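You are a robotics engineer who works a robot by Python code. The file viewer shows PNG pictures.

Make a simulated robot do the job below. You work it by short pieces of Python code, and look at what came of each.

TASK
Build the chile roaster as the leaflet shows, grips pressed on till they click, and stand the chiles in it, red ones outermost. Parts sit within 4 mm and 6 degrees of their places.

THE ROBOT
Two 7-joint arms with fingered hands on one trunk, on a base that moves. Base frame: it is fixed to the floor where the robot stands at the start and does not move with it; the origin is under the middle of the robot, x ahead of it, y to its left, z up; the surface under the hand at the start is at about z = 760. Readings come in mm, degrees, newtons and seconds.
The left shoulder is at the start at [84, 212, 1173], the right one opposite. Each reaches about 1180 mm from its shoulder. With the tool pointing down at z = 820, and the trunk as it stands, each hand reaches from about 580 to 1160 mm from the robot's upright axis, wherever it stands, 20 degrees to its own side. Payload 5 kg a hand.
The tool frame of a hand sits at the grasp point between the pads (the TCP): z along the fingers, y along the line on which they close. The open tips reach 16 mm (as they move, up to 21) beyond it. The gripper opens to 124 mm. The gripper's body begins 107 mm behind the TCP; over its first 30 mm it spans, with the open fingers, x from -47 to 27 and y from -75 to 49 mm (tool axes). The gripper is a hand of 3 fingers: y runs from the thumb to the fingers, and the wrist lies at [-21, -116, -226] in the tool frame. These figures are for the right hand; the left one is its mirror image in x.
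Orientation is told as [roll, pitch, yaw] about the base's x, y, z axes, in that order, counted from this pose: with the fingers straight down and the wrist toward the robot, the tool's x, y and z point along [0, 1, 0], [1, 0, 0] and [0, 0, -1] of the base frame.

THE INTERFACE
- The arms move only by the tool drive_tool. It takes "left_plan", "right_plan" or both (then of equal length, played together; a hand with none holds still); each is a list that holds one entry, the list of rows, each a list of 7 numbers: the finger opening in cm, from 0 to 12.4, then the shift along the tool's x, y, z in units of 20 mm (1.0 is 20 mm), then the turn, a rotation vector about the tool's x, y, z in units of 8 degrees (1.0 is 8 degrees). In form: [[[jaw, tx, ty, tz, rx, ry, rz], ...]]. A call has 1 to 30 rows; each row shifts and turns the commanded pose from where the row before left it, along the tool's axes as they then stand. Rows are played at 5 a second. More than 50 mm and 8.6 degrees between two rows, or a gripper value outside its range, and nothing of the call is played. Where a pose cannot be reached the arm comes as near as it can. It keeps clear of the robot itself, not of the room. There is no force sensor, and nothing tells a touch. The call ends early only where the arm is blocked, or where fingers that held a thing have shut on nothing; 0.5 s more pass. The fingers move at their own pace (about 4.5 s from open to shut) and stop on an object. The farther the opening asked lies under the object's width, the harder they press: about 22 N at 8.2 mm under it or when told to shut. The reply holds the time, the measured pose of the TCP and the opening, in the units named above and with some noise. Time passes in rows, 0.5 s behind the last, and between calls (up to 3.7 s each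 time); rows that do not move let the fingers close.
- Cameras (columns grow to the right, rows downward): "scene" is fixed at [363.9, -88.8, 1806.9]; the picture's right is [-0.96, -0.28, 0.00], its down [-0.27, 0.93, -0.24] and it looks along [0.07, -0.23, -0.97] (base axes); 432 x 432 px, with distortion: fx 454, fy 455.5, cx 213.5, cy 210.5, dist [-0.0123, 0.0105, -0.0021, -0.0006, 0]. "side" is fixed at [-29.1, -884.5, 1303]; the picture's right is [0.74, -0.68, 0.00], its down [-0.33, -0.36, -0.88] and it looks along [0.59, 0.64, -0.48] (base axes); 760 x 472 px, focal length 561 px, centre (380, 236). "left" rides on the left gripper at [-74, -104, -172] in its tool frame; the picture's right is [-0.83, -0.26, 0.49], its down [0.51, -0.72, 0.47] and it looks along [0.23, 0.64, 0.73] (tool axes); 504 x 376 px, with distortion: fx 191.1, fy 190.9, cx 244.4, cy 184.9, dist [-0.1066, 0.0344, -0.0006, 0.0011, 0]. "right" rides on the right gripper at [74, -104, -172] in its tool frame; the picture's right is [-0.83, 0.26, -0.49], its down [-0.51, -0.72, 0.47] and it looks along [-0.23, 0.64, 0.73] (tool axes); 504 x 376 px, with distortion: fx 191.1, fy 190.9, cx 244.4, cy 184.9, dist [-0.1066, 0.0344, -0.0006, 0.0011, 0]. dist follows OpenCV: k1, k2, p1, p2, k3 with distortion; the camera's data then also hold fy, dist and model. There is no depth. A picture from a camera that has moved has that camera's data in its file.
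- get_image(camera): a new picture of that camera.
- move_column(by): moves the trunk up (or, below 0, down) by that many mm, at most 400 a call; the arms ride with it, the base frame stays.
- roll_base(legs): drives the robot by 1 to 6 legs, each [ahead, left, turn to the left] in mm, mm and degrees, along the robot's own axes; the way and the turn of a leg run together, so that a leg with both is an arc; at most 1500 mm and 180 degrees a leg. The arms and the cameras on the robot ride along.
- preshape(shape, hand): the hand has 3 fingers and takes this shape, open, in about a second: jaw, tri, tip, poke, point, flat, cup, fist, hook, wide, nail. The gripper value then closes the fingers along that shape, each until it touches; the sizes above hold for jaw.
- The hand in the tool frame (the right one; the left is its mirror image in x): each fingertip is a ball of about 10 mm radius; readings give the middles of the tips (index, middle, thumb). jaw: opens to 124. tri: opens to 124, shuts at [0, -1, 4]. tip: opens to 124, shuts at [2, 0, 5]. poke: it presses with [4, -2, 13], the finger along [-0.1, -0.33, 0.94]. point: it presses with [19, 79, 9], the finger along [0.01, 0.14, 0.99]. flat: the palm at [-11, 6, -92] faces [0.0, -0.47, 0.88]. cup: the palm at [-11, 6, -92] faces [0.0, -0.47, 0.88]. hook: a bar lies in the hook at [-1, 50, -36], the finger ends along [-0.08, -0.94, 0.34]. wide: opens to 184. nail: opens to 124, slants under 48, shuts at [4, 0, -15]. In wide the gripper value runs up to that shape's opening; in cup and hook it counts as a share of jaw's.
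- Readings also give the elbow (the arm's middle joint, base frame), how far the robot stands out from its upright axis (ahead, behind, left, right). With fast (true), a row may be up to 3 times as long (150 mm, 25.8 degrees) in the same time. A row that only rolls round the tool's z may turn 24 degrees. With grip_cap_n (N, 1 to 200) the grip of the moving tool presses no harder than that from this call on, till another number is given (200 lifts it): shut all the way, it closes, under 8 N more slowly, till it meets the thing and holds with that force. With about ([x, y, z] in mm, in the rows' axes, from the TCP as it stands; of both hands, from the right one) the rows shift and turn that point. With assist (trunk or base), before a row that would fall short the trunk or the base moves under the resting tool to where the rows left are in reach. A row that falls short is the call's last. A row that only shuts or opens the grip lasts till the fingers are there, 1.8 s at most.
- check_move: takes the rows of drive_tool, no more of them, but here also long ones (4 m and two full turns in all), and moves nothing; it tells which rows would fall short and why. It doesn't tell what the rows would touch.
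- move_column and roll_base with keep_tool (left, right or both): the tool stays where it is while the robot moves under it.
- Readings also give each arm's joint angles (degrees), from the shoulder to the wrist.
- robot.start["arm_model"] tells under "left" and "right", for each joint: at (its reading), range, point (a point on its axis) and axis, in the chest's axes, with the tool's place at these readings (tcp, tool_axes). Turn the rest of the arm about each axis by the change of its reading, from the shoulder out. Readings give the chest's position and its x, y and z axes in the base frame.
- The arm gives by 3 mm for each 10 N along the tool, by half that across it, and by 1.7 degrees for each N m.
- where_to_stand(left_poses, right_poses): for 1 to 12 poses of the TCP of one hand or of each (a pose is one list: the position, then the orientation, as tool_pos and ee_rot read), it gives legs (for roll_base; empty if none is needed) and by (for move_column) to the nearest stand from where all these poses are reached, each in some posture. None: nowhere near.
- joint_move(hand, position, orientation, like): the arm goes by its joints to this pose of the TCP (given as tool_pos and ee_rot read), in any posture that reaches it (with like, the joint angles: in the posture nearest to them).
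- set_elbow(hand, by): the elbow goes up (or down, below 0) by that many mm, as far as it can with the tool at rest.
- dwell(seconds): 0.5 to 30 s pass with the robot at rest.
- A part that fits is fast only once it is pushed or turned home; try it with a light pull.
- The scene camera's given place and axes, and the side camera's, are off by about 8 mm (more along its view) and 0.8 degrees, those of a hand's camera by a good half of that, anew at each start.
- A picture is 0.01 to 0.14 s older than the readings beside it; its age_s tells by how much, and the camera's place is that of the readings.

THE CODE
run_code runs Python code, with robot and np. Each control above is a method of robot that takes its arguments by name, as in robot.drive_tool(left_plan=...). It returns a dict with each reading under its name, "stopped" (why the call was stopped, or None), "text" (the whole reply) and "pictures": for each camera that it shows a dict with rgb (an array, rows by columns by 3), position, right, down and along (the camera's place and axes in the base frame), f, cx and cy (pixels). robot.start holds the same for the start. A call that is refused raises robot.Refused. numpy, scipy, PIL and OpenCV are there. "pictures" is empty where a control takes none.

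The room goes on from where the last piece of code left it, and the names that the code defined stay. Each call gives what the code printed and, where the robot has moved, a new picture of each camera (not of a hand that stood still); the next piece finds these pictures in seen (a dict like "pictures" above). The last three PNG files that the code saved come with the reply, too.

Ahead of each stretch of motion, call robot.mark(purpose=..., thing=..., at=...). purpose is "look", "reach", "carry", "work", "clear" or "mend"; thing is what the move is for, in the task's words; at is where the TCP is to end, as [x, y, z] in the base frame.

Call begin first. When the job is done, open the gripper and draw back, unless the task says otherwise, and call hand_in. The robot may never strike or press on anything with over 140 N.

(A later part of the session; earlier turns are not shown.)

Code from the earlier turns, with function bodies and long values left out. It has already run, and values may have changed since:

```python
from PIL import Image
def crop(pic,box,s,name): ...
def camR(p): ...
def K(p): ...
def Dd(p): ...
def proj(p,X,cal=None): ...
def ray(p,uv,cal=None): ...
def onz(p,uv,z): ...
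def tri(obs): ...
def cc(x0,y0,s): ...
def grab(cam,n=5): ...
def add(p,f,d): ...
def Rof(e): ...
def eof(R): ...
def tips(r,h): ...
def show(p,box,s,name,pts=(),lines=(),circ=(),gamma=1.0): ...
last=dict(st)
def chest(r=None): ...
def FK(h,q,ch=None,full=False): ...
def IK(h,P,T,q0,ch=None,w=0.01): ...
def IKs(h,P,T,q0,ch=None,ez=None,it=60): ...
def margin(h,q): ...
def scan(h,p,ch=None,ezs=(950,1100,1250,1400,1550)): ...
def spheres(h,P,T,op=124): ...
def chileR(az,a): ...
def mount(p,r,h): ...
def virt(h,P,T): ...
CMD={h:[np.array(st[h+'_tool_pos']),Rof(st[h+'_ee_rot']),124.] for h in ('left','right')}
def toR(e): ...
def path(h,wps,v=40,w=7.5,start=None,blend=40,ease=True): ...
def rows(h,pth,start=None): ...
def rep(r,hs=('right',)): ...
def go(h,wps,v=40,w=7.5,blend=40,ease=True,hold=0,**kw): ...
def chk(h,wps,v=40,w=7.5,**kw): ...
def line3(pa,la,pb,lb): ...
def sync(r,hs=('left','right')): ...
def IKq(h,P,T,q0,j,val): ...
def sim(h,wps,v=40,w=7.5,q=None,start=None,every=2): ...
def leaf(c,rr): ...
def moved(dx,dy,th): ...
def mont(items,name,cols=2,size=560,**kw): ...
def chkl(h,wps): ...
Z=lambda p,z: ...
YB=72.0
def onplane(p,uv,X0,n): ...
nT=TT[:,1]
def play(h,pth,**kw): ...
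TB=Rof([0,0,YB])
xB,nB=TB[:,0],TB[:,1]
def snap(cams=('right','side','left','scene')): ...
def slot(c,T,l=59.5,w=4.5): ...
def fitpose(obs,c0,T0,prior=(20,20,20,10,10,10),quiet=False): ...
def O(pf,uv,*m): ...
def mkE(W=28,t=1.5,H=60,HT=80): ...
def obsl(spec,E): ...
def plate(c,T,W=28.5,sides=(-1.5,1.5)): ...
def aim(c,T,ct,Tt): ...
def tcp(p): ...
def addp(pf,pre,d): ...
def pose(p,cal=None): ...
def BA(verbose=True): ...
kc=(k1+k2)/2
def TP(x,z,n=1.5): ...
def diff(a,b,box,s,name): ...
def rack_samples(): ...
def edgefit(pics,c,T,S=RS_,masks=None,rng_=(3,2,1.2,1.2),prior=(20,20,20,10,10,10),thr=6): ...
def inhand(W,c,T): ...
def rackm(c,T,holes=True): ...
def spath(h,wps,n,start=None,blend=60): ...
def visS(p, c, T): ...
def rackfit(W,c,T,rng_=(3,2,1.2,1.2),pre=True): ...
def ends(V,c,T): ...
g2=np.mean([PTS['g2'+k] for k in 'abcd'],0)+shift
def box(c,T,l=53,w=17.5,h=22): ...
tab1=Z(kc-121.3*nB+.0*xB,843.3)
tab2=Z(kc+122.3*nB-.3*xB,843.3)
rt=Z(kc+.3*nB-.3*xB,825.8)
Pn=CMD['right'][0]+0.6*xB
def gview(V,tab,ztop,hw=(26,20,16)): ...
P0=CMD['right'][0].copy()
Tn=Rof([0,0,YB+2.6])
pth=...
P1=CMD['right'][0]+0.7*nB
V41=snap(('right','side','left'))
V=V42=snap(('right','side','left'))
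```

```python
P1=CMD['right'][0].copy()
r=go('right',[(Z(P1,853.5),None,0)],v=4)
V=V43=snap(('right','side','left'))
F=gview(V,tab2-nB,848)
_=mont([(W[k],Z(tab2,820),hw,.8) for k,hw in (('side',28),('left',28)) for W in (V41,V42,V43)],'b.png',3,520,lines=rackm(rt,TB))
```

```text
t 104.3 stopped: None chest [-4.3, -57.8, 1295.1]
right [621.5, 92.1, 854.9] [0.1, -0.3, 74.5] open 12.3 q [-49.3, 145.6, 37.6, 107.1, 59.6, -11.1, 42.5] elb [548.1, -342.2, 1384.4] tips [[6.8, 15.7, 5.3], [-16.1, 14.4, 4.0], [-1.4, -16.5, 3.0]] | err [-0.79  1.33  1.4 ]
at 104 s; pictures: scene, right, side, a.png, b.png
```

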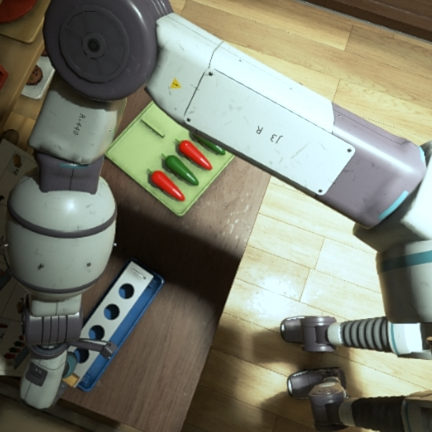

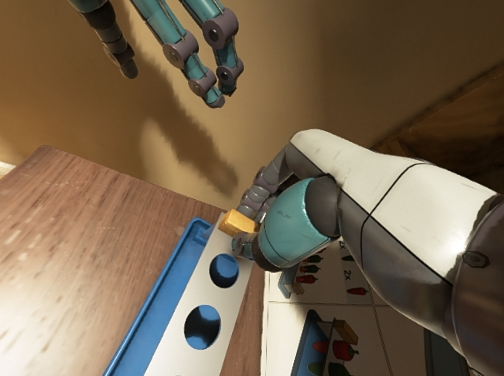

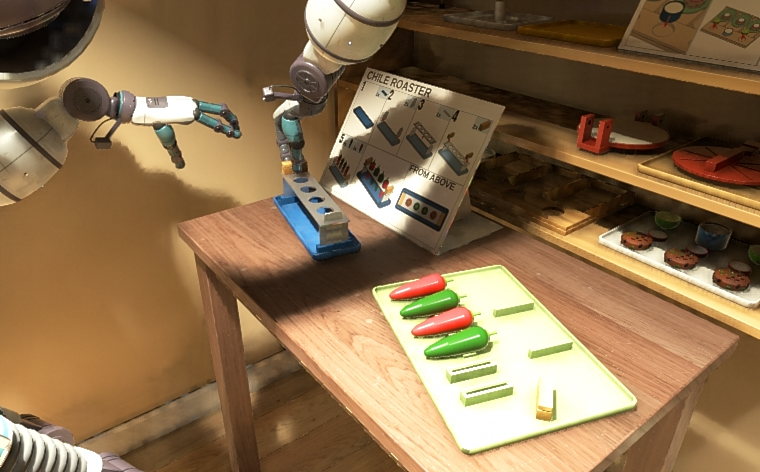

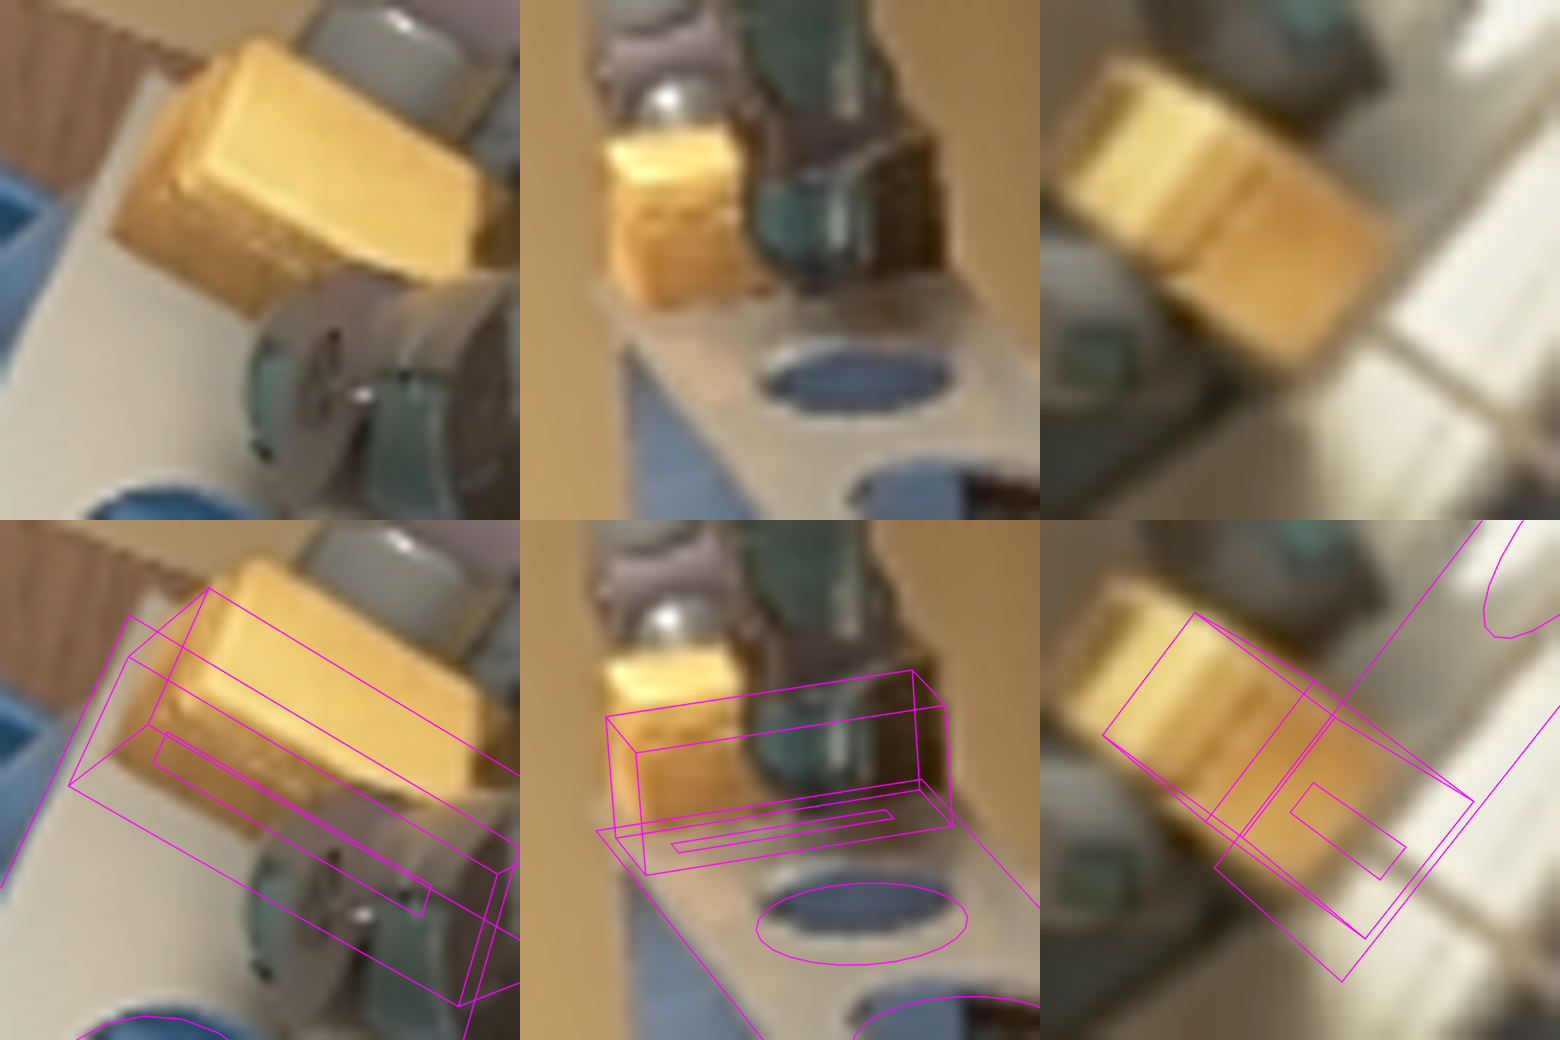

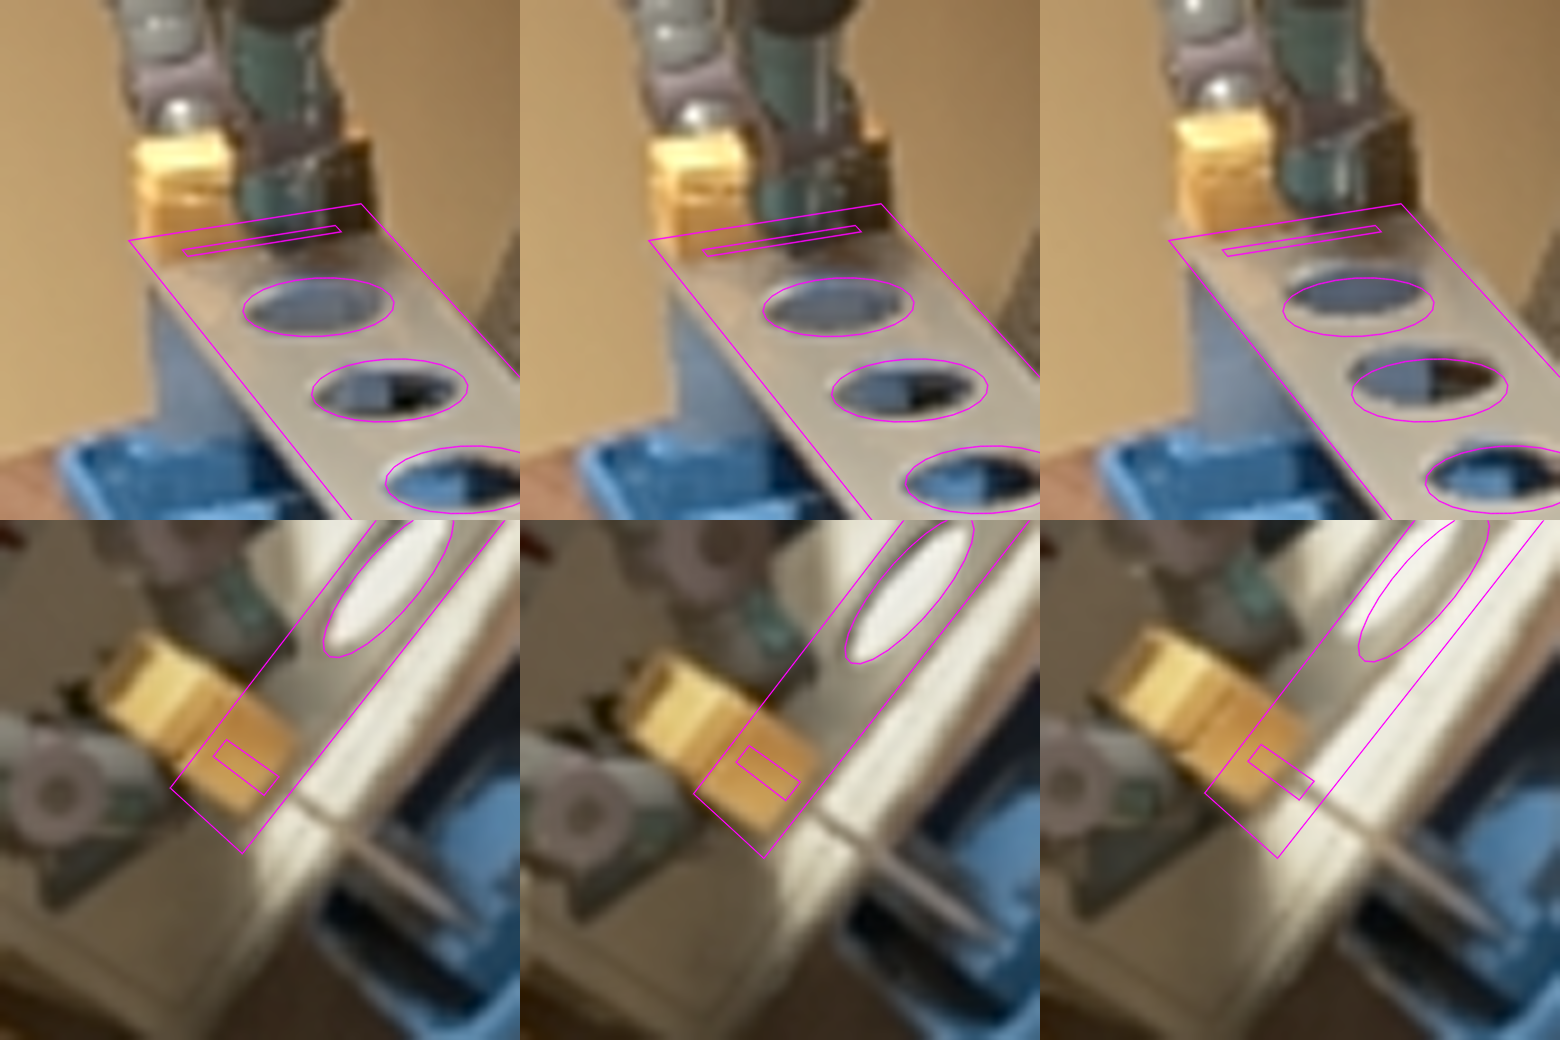

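```python
import inspect
print(CMD['right'][0], eof(CMD['right'][1]), CMD['right'][2])
print({k:v for k,v in last.items() if k not in('pictures','text')})
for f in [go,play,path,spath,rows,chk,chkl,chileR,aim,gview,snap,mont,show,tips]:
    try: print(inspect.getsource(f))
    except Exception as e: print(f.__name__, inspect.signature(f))
print(tab1,tab2,g2,kc)
```

```text
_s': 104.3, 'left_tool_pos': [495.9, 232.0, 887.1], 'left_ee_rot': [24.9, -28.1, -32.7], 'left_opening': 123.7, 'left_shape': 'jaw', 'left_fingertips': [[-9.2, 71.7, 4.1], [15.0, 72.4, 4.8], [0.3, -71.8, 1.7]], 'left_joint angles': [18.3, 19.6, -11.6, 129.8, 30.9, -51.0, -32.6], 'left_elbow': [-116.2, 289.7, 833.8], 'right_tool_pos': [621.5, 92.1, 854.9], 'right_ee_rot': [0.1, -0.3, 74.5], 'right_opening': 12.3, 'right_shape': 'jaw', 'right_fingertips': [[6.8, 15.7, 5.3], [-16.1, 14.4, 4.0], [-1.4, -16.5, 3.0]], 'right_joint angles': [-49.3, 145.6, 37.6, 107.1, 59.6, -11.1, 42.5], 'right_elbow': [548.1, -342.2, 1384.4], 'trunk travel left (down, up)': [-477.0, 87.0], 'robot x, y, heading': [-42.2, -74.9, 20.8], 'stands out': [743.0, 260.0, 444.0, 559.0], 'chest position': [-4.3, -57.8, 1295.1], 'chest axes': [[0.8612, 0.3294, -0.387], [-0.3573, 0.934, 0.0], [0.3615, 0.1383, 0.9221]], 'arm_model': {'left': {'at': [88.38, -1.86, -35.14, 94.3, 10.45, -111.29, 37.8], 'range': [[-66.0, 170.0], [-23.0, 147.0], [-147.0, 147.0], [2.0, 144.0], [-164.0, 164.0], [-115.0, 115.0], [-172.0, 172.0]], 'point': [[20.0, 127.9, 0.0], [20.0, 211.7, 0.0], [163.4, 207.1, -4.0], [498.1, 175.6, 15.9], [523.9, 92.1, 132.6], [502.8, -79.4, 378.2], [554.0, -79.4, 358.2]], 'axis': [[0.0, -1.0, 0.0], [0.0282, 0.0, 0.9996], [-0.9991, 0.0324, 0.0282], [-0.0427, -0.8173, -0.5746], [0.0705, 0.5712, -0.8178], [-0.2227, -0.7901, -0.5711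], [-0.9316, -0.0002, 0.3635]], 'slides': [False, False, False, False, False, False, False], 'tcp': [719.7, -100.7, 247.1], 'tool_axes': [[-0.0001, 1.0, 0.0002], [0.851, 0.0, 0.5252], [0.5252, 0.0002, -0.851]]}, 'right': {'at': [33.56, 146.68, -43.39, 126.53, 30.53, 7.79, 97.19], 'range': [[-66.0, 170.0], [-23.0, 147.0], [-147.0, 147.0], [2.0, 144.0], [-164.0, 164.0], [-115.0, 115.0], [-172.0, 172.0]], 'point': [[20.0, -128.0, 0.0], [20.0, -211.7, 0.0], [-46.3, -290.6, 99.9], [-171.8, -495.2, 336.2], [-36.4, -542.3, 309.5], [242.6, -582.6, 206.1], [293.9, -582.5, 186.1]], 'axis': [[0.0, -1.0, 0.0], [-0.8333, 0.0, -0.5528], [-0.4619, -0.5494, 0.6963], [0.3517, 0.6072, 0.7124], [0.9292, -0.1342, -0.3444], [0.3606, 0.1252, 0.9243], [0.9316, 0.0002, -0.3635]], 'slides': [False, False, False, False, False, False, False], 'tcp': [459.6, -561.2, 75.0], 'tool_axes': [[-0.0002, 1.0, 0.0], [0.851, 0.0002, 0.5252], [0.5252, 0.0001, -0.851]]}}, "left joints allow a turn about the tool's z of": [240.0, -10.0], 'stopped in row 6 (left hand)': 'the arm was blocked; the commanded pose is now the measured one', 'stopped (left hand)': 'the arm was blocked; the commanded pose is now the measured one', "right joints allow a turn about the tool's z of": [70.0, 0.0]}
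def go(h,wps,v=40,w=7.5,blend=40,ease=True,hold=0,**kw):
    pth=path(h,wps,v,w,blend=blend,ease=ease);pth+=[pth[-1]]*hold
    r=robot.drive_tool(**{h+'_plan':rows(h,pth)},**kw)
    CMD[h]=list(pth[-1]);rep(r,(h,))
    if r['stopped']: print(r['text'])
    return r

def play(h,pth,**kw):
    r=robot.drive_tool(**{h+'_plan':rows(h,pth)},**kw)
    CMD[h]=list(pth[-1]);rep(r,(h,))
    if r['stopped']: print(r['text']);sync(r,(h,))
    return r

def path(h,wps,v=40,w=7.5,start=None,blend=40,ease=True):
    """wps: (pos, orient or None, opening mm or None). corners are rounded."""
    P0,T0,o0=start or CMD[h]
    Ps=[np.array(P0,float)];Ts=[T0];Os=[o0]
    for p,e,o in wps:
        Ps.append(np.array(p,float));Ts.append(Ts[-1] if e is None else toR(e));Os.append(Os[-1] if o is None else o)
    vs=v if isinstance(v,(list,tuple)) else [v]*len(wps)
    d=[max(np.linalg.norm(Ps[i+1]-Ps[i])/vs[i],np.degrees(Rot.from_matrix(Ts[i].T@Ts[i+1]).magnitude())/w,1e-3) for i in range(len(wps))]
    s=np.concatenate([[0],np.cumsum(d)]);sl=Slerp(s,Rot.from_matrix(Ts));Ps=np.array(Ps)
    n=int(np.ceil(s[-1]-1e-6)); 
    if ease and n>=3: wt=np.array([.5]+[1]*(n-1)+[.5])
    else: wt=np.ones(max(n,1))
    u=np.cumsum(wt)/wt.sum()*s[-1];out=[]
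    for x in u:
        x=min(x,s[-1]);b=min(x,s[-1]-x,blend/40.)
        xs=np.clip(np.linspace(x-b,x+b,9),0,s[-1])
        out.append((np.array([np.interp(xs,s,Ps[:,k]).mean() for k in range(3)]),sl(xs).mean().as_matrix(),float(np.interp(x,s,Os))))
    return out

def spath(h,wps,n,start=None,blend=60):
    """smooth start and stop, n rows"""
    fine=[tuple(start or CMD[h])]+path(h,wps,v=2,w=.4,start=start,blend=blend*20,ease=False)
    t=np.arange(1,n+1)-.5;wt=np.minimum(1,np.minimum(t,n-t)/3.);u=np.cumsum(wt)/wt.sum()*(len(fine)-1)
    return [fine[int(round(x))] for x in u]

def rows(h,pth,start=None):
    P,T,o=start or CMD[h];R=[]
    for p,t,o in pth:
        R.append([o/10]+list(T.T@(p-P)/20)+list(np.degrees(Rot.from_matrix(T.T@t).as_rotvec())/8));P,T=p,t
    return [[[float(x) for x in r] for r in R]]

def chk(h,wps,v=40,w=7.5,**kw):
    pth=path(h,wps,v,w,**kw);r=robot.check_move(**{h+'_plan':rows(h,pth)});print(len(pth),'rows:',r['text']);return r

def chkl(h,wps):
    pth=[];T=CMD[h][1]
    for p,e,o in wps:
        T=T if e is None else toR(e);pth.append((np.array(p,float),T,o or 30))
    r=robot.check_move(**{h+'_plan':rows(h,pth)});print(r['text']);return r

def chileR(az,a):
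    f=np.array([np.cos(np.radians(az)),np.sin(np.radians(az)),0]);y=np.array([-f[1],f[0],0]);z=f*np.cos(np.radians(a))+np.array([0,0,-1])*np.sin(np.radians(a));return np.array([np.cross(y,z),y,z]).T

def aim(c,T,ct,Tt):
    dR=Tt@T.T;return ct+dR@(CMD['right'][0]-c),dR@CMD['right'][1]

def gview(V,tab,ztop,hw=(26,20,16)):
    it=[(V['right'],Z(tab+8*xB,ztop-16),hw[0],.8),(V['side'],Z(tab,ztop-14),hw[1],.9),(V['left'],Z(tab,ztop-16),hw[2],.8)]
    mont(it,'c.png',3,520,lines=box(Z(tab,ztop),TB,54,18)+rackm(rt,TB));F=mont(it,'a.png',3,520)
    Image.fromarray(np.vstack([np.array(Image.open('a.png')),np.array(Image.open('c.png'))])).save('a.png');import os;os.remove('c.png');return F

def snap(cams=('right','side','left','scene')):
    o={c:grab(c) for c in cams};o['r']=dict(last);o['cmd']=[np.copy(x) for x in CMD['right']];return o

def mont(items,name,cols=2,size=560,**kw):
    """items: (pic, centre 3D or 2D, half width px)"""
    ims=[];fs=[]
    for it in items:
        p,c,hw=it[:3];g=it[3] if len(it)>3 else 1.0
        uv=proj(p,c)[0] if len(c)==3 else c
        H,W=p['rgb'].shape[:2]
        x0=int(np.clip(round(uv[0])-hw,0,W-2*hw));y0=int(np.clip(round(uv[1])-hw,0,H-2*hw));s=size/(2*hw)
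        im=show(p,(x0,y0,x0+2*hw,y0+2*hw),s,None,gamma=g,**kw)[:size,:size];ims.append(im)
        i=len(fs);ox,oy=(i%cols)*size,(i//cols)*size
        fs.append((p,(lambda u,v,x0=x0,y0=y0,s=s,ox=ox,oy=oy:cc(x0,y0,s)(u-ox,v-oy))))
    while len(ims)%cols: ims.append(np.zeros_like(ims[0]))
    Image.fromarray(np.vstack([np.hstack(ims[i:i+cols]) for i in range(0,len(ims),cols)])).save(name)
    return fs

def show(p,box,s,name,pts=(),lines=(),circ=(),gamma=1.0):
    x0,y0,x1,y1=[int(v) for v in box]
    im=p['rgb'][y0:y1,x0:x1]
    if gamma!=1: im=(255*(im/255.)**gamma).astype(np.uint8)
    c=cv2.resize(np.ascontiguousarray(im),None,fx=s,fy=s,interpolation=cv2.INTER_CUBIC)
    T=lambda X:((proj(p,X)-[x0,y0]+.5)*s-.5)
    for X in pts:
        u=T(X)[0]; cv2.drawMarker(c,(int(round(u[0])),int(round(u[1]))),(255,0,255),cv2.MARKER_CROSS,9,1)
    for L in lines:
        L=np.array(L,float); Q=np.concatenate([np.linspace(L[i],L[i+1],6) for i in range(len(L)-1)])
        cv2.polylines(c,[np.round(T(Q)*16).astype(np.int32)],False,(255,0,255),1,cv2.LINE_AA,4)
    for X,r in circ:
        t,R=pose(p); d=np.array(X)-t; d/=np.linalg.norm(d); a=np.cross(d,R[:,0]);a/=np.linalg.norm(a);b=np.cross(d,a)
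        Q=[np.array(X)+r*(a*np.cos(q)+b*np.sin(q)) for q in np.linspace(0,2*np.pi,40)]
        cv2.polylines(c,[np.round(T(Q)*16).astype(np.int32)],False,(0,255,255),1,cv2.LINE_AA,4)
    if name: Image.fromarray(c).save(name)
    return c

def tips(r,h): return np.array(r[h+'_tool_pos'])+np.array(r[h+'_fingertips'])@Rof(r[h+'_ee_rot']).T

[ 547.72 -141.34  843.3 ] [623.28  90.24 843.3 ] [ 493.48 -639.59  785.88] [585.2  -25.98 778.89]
at 104 s; pictures: none, as the robot has not moved
```

```python
P=CMD['right'][0].copy();T=CMD['right'][1].copy()
print(P)
robot.mark(purpose='work',thing='far grip: seat the frame again after the light pull',at=[float(x) for x in Z(P,843)])
r=play('right',[(Z(P,850),T,0),(Z(P,846.5),T,0),(Z(P,843),T,0),(Z(P,843),T,0),(Z(P,847.5),T,0)])
robot.mark(purpose='clear',thing='far grip',at=[float(x) for x in Z(P,890)])
r=play('right',[(Z(P,847.5),T,27),(Z(P,853),T,27),(Z(P,868),T,27),(Z(P,888),T,27)])
V50=snap()
gview(V50,tab2,850,hw=(40,20,16))
print(chkl('right',[(Z(tab1,930),[0,0,90],23),(Z(g2,850),[0,0,122],23),(Z(g2,783.5),[0,0,122],23)])['text'][:10])
```

```text
[622.29  90.77 853.5 ]
t 105.5 stopped: None chest [-4.5, -57.7, 1295.0]
right [623.1, 91.8, 848.4] [0.1, -0.3, 74.5] open 12.4 q [-50.2, 145.5, 38.1, 106.8, 58.9, -11.3, 42.6] elb [548.6, -346.0, 1378.8] tips [[6.8, 15.7, 5.3], [-16.1, 14.4, 4.0], [-1.4, -16.5, 3.0]] | err [0.81 1.03 0.9 ]
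t 107.8 stopped: None chest [-3.5, -58.4, 1296.0]
right [620.9, 90.3, 889.0] [0.1, -0.2, 74.5] open 27.8 q [-47.3, 143.6, 39.7, 108.8, 71.0, -13.8, 31.5] elb [541.9, -359.2, 1398.3] tips [[9.1, 24.4, 5.3], [-16.1, 22.6, 5.1], [0.1, -24.0, 3.1]] | err [-1.39 -0.47  1.  ]
every row is in reach
right fingertips at the last pose, as now bent (base frame): [[474.0, -624.0, 778.0], [496.0, -611.0, 778.0], [507.0, -660.0, 780.0]]
every row
at 108 s; pictures: scene, right, side, a.png
```

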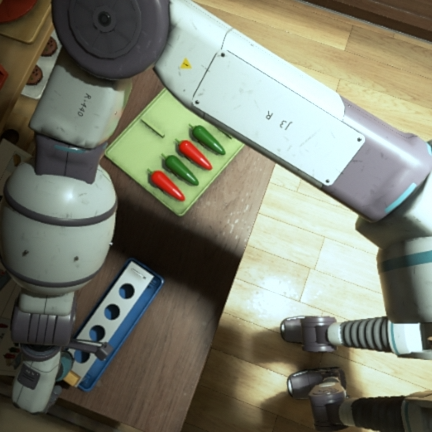

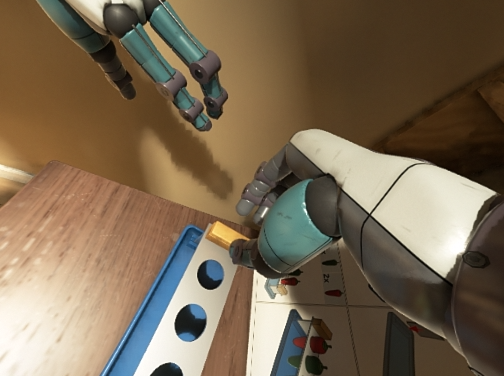

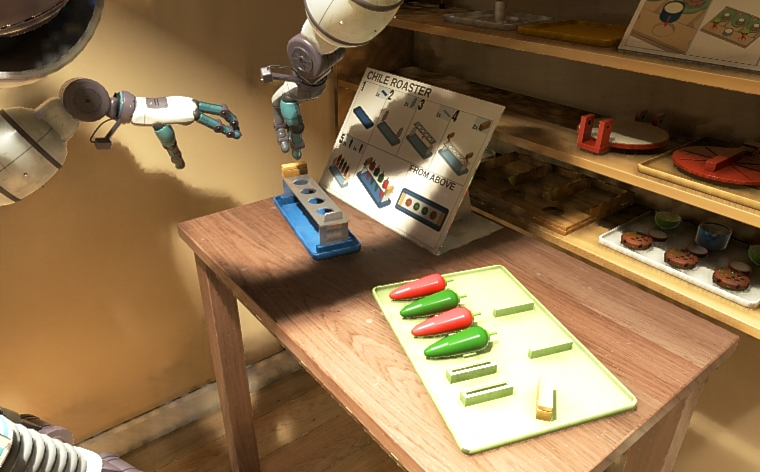

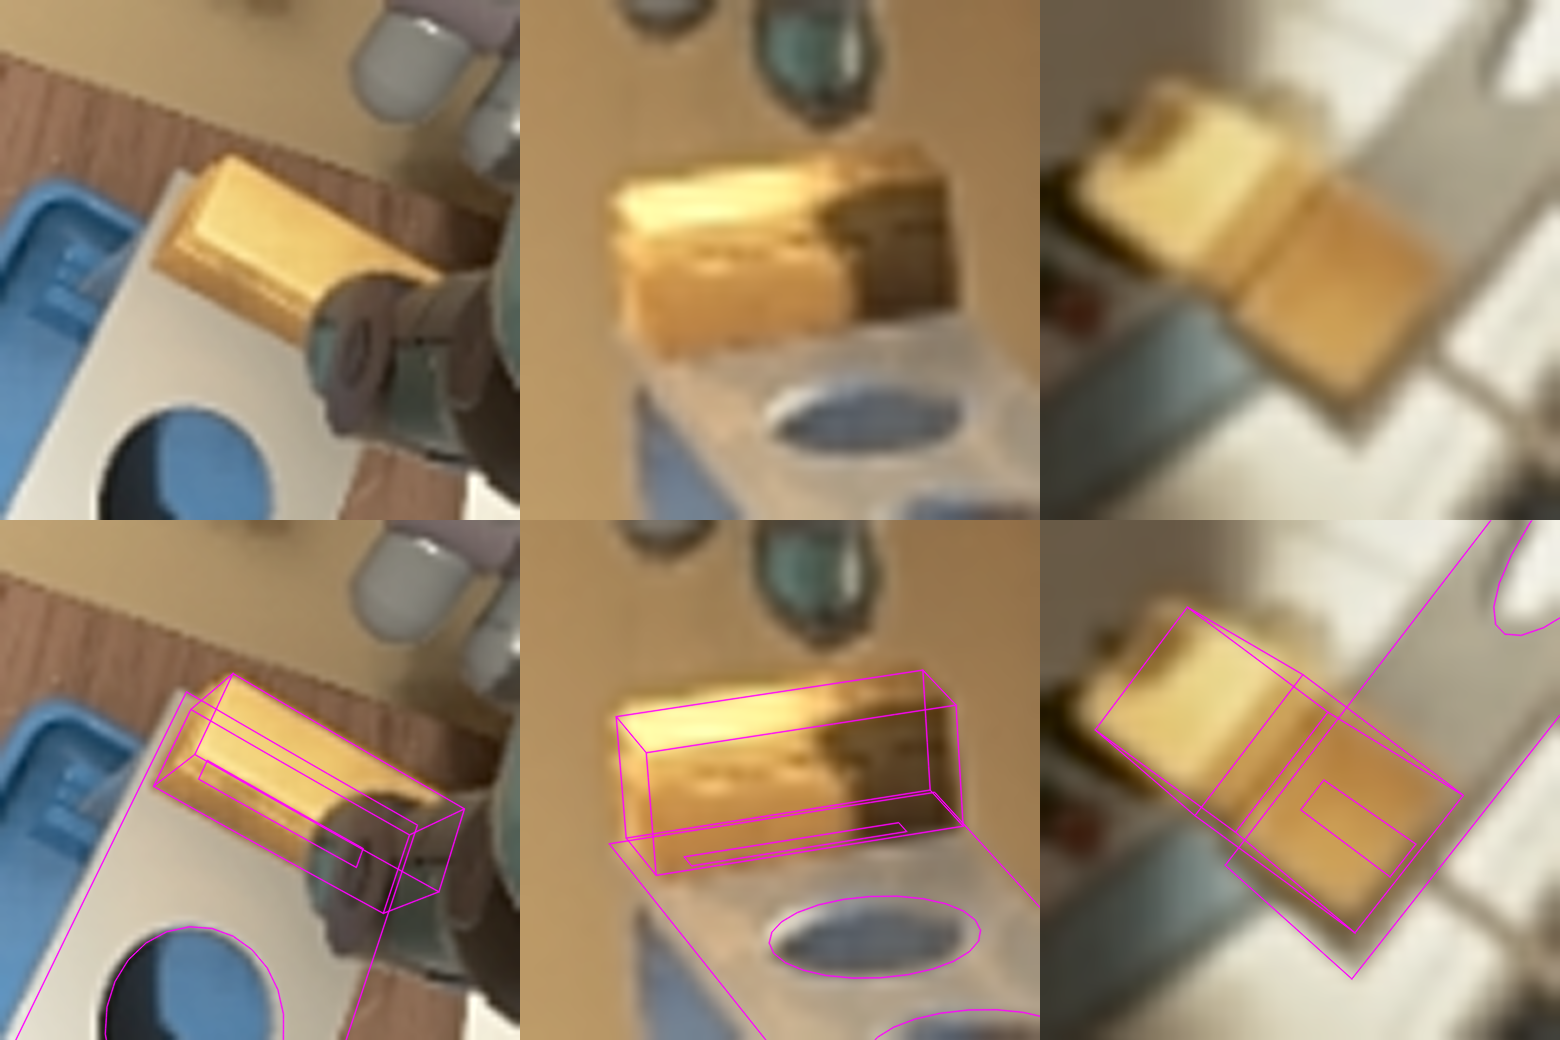

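```python
Tg=Rof([0,0,122]);pg=g2+1.5*Tg[:,0]
mont([(V50['side'],Z(g2,775),36),(V50['scene'],Z(g2,775),36)],'a.png',2,600,lines=box(g2,Tg,53,17.5))
pth=spath('right',[(Z(tab1,900),[0,0,88],25),(Z(pg+60*nT,860),[0,0,120],23),(Z(pg,815),[0,0,122],23)],22)
print(max(np.linalg.norm(pth[i+1][0]-pth[i][0]) for i in range(len(pth)-1)))
print(robot.check_move(right_plan=rows('right',pth))['text'])
try: print(sim('right',pth))
except Exception as e: print(e)
```

```text
41.907722488801305
every row is in reach
right fingertips at the last pose, as now bent (base frame): [[473.0, -625.0, 810.0], [495.0, -612.0, 810.0], [506.0, -661.0, 812.0]]
0 [616.  73. 889.] [-46. 142.  38. 110.  71. -13.  30.] e 0.0 elb [ 538. -372. 1404.]
2 [593.   0. 893.] [-37. 141.  24. 116.  80.  -4.  17.] e 0.0 elb [ 515. -398. 1452.]
4 [570. -72. 896.] [-28. 147.   6. 120.  75.  12.  19.] e 0.3 elb [ 493. -371. 1517.]
6 [ 552. -146.  897.] [-24. 147.  -6. 122.  65.  21.  20.] e 0.3 elb [ 476. -384. 1538.]
8 [ 542. -221.  893.] [-22. 147. -15. 121.  56.  30.  19.] e 0.0 elb [ 468. -394. 1545.]
10 [ 537. -297.  886.] [-22. 146. -24. 117.  47.  38.  17.] e 0.0 elb [ 466. -408. 1540.]
12 [ 532. -372.  879.] [-23. 143. -30. 112.  40.  45.  13.] e 0.0 elb [ 465. -426. 1529.]
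14 [ 526. -448.  872.] [-24. 141. -35. 106.  34.  52.   9.] e 0.0 elb [ 465. -448. 1512.]
16 [ 521. -523.  864.] [-26. 137. -39.  99.  28.  58.   5.] e 0.0 elb [ 463. -474. 1489.]
18 [ 508. -594.  844.] [-29. 132. -41.  91.  24.  62.   1.] e 0.0 elb [ 460. -505. 1455.]
20 [ 492. -640.  815.] [-33. 127. -40.  86.  21.  64.  -2.] e 0.0 elb [ 454. -532. 1420.]
[-32.74 127.39 -40.01  85.91  20.98  63.62  -2.29]
at 108 s; pictures: scene, side, a.png
```

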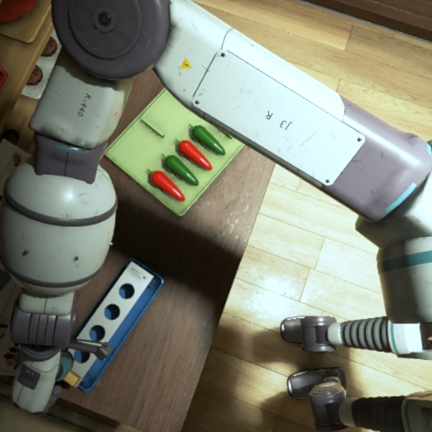

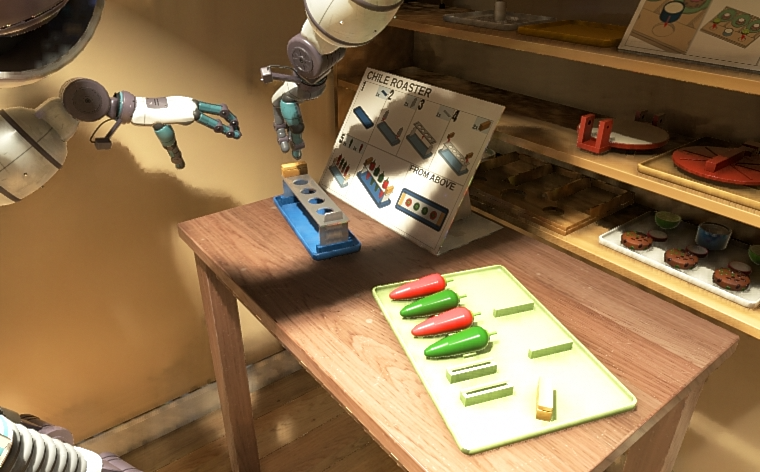

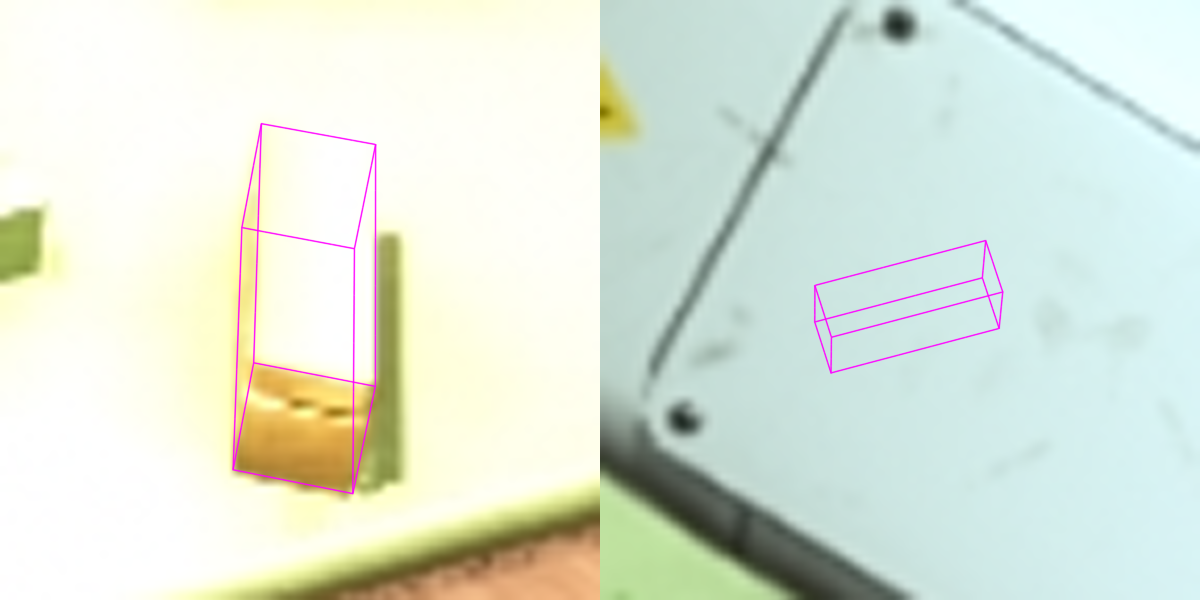

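```python
robot.mark(purpose='reach',thing='second wooden grip',at=[float(x) for x in Z(pg,783.5)])
pth=spath('right',[(Z(tab1,900),[0,0,88],25),(Z(pg+60*nT,860),[0,0,120],23),(Z(pg,808),[0,0,122],23)],22)
pth=[(p,t,23) for p,t,o in pth]
r=play('right',pth)
V51=snap()
mont([(V51['right'],Z(g2,785),50,1.2),(V51['side'],Z(g2,785),36,1.3),(V51['scene'],Z(g2,775),36)],'a.png',3,520,lines=box(g2,Tg,53,17.5),pts=list(tips(r,'right')))
```

```text
t 112.5 stopped: None chest [-4.2, -57.6, 1295.6]
right [492.9, -640.6, 807.3] [-0.3, -0.1, 121.9] open 20.8 q [-35.0, 70.6, 39.6, 85.1, 112.8, -89.9, -125.1] elb [156.5, -714.5, 1190.5] tips [[8.6, 21.0, 4.4], [-14.9, 21.5, 3.8], [-0.1, -21.9, 4.1]] | err [ 0.69 -0.22 -0.7 ]
at 113 s; pictures: scene, right, side, a.png
```

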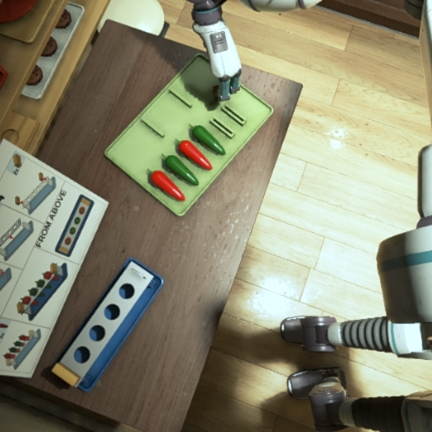

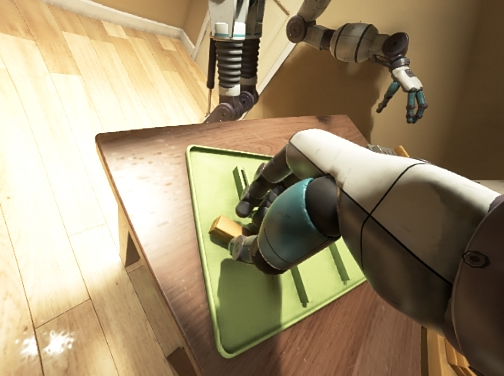

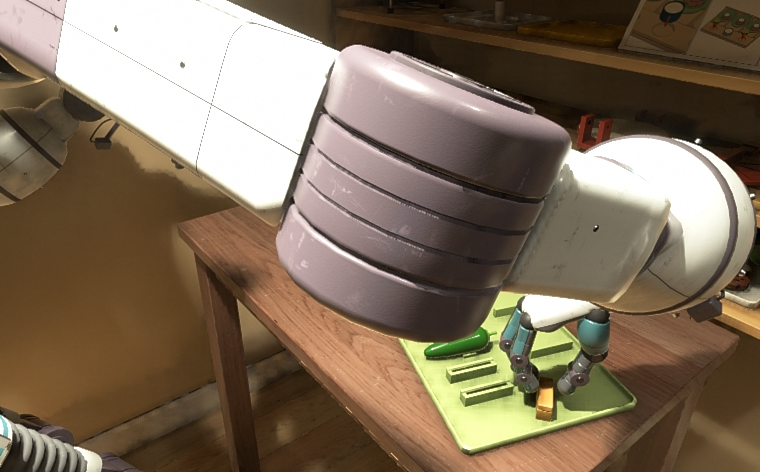

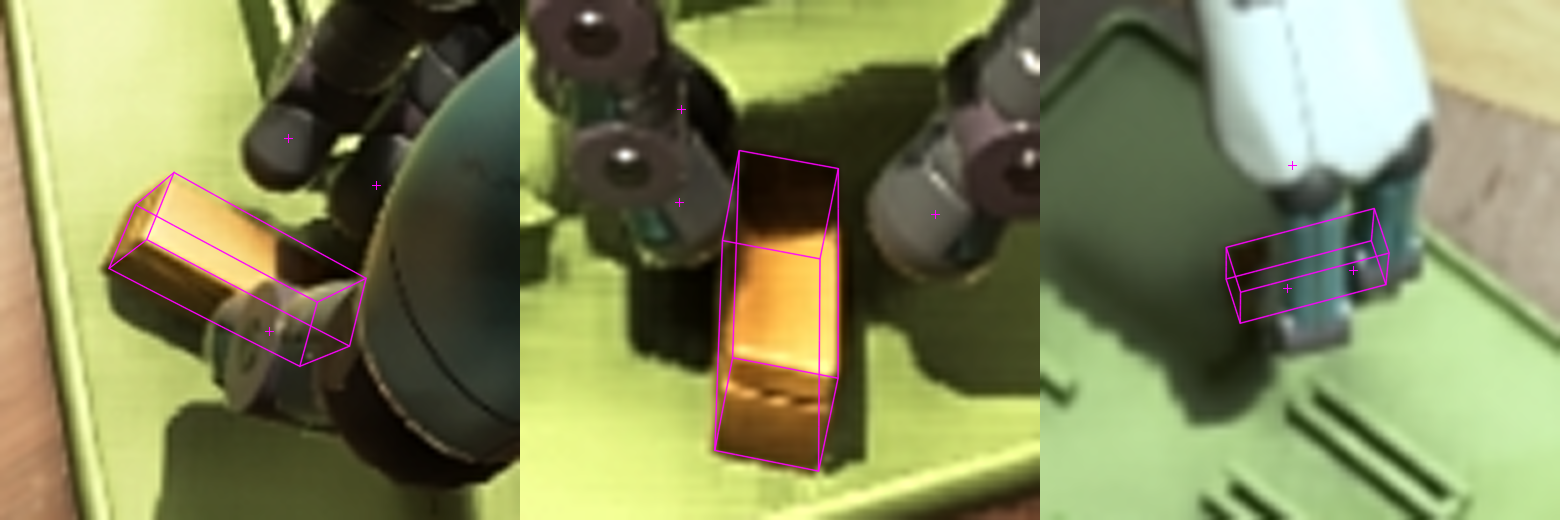

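```python
F=mont([(V51['scene'],Z(g2+35*nT,775),30),(V50['side'],Z(g2+35*nT,775),60,1.6)],'a.png',2,700,pts=[Z(t,778) for t in tips(r,'right')],circ=[(Z(t,778),10) for t in tips(r,'right')])
```

```text
at 113 s; pictures: a.png
```

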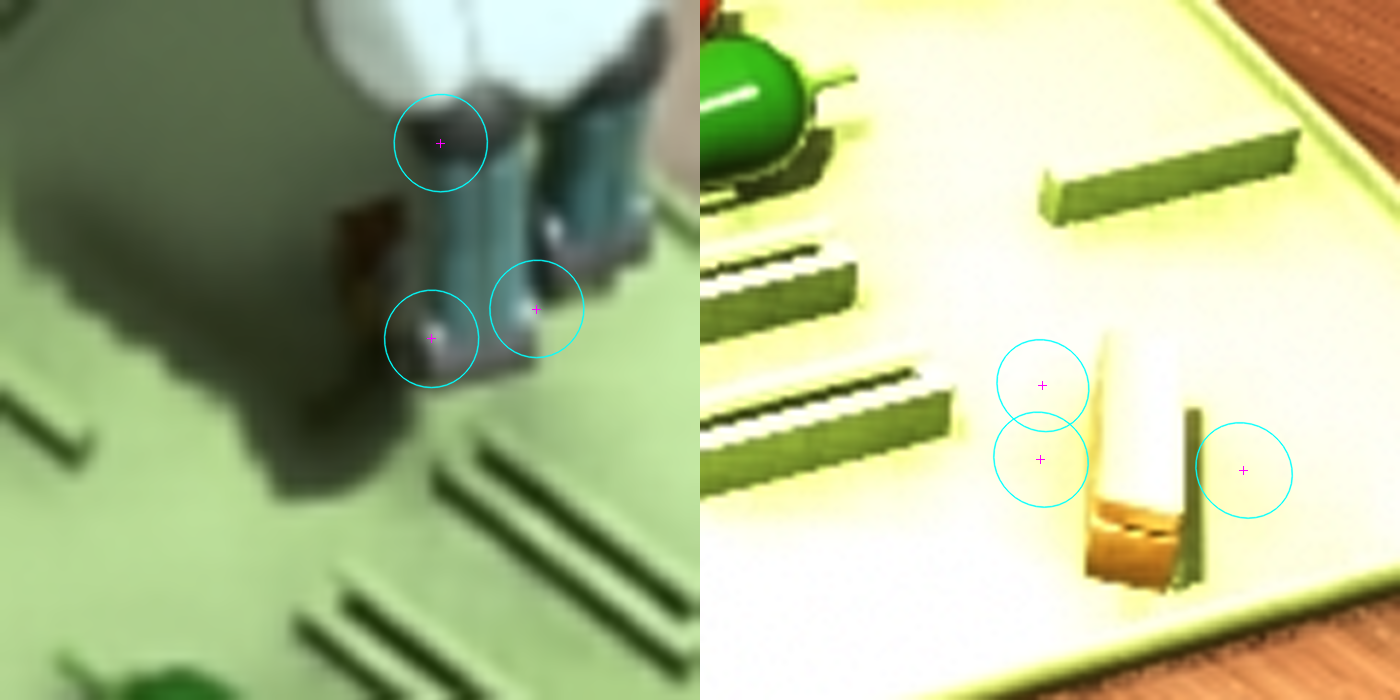

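```python
pg2=pg+0.5*Tg[:,0]
r=play('right',[(Z(pg2,798),Tg,23),(Z(pg2,788),Tg,23),(Z(pg2,783.7),Tg,23),(Z(pg2,783.7),Tg,0)],grip_cap_n=200)
V52=snap()
mont([(V52['right'],Z(g2,785),50,1.0),(V52['side'],Z(g2,785),36,1.0),(V52['scene'],Z(tab1,835),20)],'a.png',3,520,lines=box(g2,Tg,53,17.5)+rackm(rt,TB)+slot(tab1,TB,36,3),pts=list(tips(r,'right')))
T1=Rof([0,0,74.6]);p1=tab1+1.5*xB
pth=spath('right',[(Z(pg2+10*nT,850),[0,0,120],0),(Z(p1-80*nB,895),[0,0,78],0),(Z(p1,890),T1,0),(Z(p1,871),T1,0)],20,blend=30)
print(max(np.linalg.norm(pth[i+1][0]-pth[i][0]) for i in range(len(pth)-1)))
for p,t,o in pth: print(p.round(),eof(t))
print(robot.check_move(right_plan=rows('right',pth))['text'])
```

```text
t 114.7 stopped: None chest [-4.2, -57.6, 1295.6]
right [493.2, -640.0, 784.5] [-0.3, 0.0, 121.9] open 12.5 q [-33.0, 71.5, 34.7, 83.4, 113.4, -87.3, -126.7] elb [166.3, -711.0, 1188.7] tips [[7.6, 16.9, 5.2], [-16.5, 17.7, 4.6], [0.4, -16.1, 3.4]] | err [1.41 0.65 0.8 ]
35.87719271207877
[ 492. -640.  790.] [  0.     0.   121.82]
[ 493. -638.  805.] [  0.     0.   121.35]
[ 495. -632.  833.] [  0.     0.   120.28]
[ 497. -612.  851.] [  0.     0.   118.01]
[ 499. -579.  856.] [  0.     0.   114.72]
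[ 501. -544.  860.] [  0.     0.   111.11]
[ 503. -510.  863.] [  0.     0.   107.71]
[ 505. -477.  867.] [  0.    0.  104.3]
[ 508. -443.  870.] [  0.     0.   100.89]
[ 510. -409.  874.] [ 0.    0.   97.49]
[ 512. -374.  878.] [ 0.    0.   93.88]
[ 514. -340.  882.] [ 0.    0.   90.47]
[ 516. -306.  885.] [ 0.    0.   87.07]
[ 518. -273.  889.] [ 0.    0.   83.66]
[ 521. -237.  893.] [ 0.    0.   80.13]
[ 526. -204.  894.] [ 0.   0.  77.6]
[ 536. -172.  892.] [ 0.    0.   75.99]
[ 544. -148.  886.] [ 0.    0.   74.93]
[ 546. -141.  877.] [ 0.   0.  74.6]
[ 546. -141.  871.] [ 0.   0.  74.6]
every row is in reach
right fingertips at the last pose, as now bent (base frame): [[544.0, -123.0, 867.0], [567.0, -129.0, 867.0], [543.0, -157.0, 868.0]]
at 115 s; pictures: scene, right, side, a.png
```

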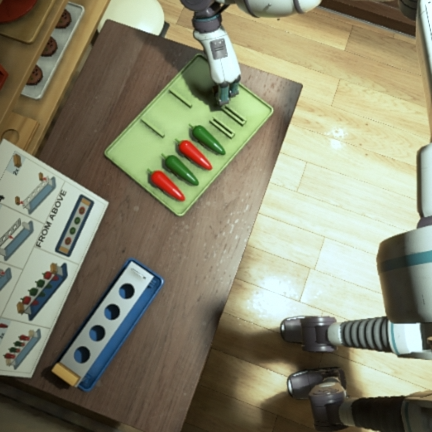

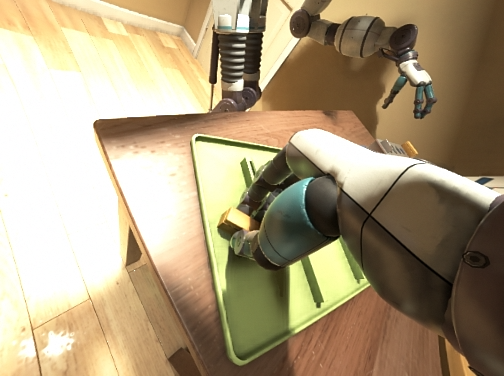

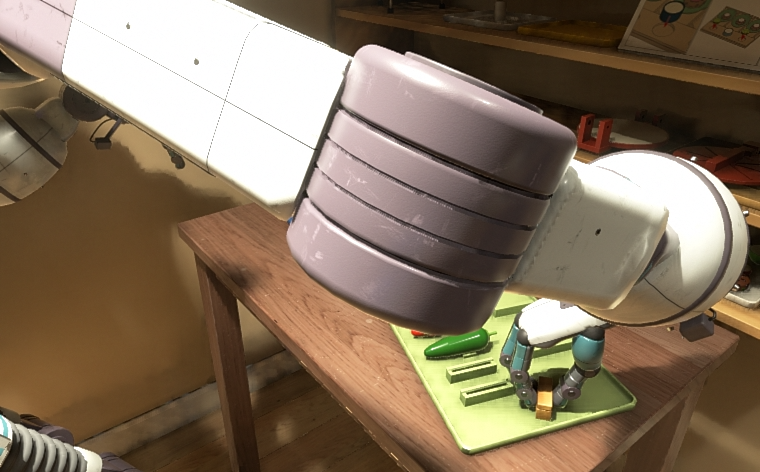

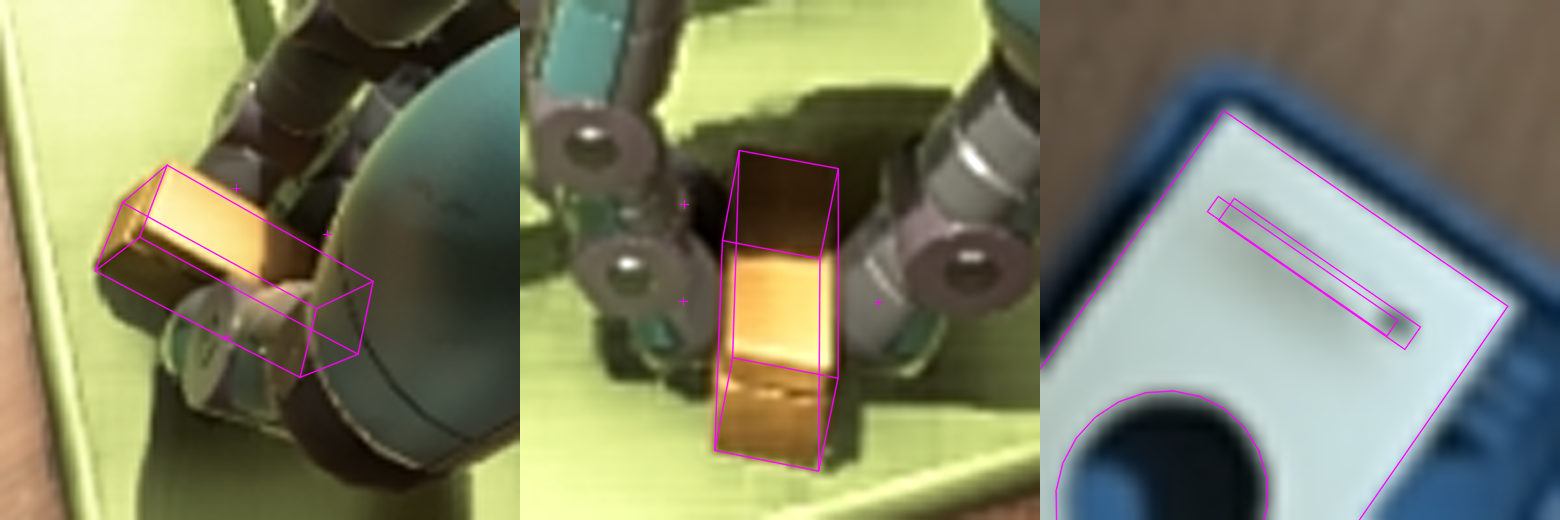

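```python
T1=Rof([0,0,72.5]);p1=tab1+1.0*xB
robot.mark(purpose='carry',thing='second wooden grip to the near tab',at=[float(x) for x in Z(p1,848)])
pth=spath('right',[(Z(pg2+10*nT,850),[0,0,120],0),(Z(p1-80*nB,895),[0,0,77],0),(Z(p1,890),T1,0),(Z(p1,870),T1,0)],20,blend=30)
r=play('right',pth)
V53=snap()
F=gview(V53,tab1,872,hw=(30,20,36))
```

```text
t 119.1 stopped: None chest [-4.2, -57.9, 1295.8]
right [546.4, -141.7, 870.0] [-0.4, 0.0, 72.7] open 12.8 q [-43.4, 107.1, 34.6, 125.9, 72.5, -22.9, 4.1] elb [395.9, -613.7, 1324.3] tips [[7.6, 16.9, 5.2], [-16.5, 17.7, 4.6], [0.4, -16.1, 3.4]] | err [-0.36 -0.67  0.  ]
at 119 s; pictures: scene, right, side, a.png
```

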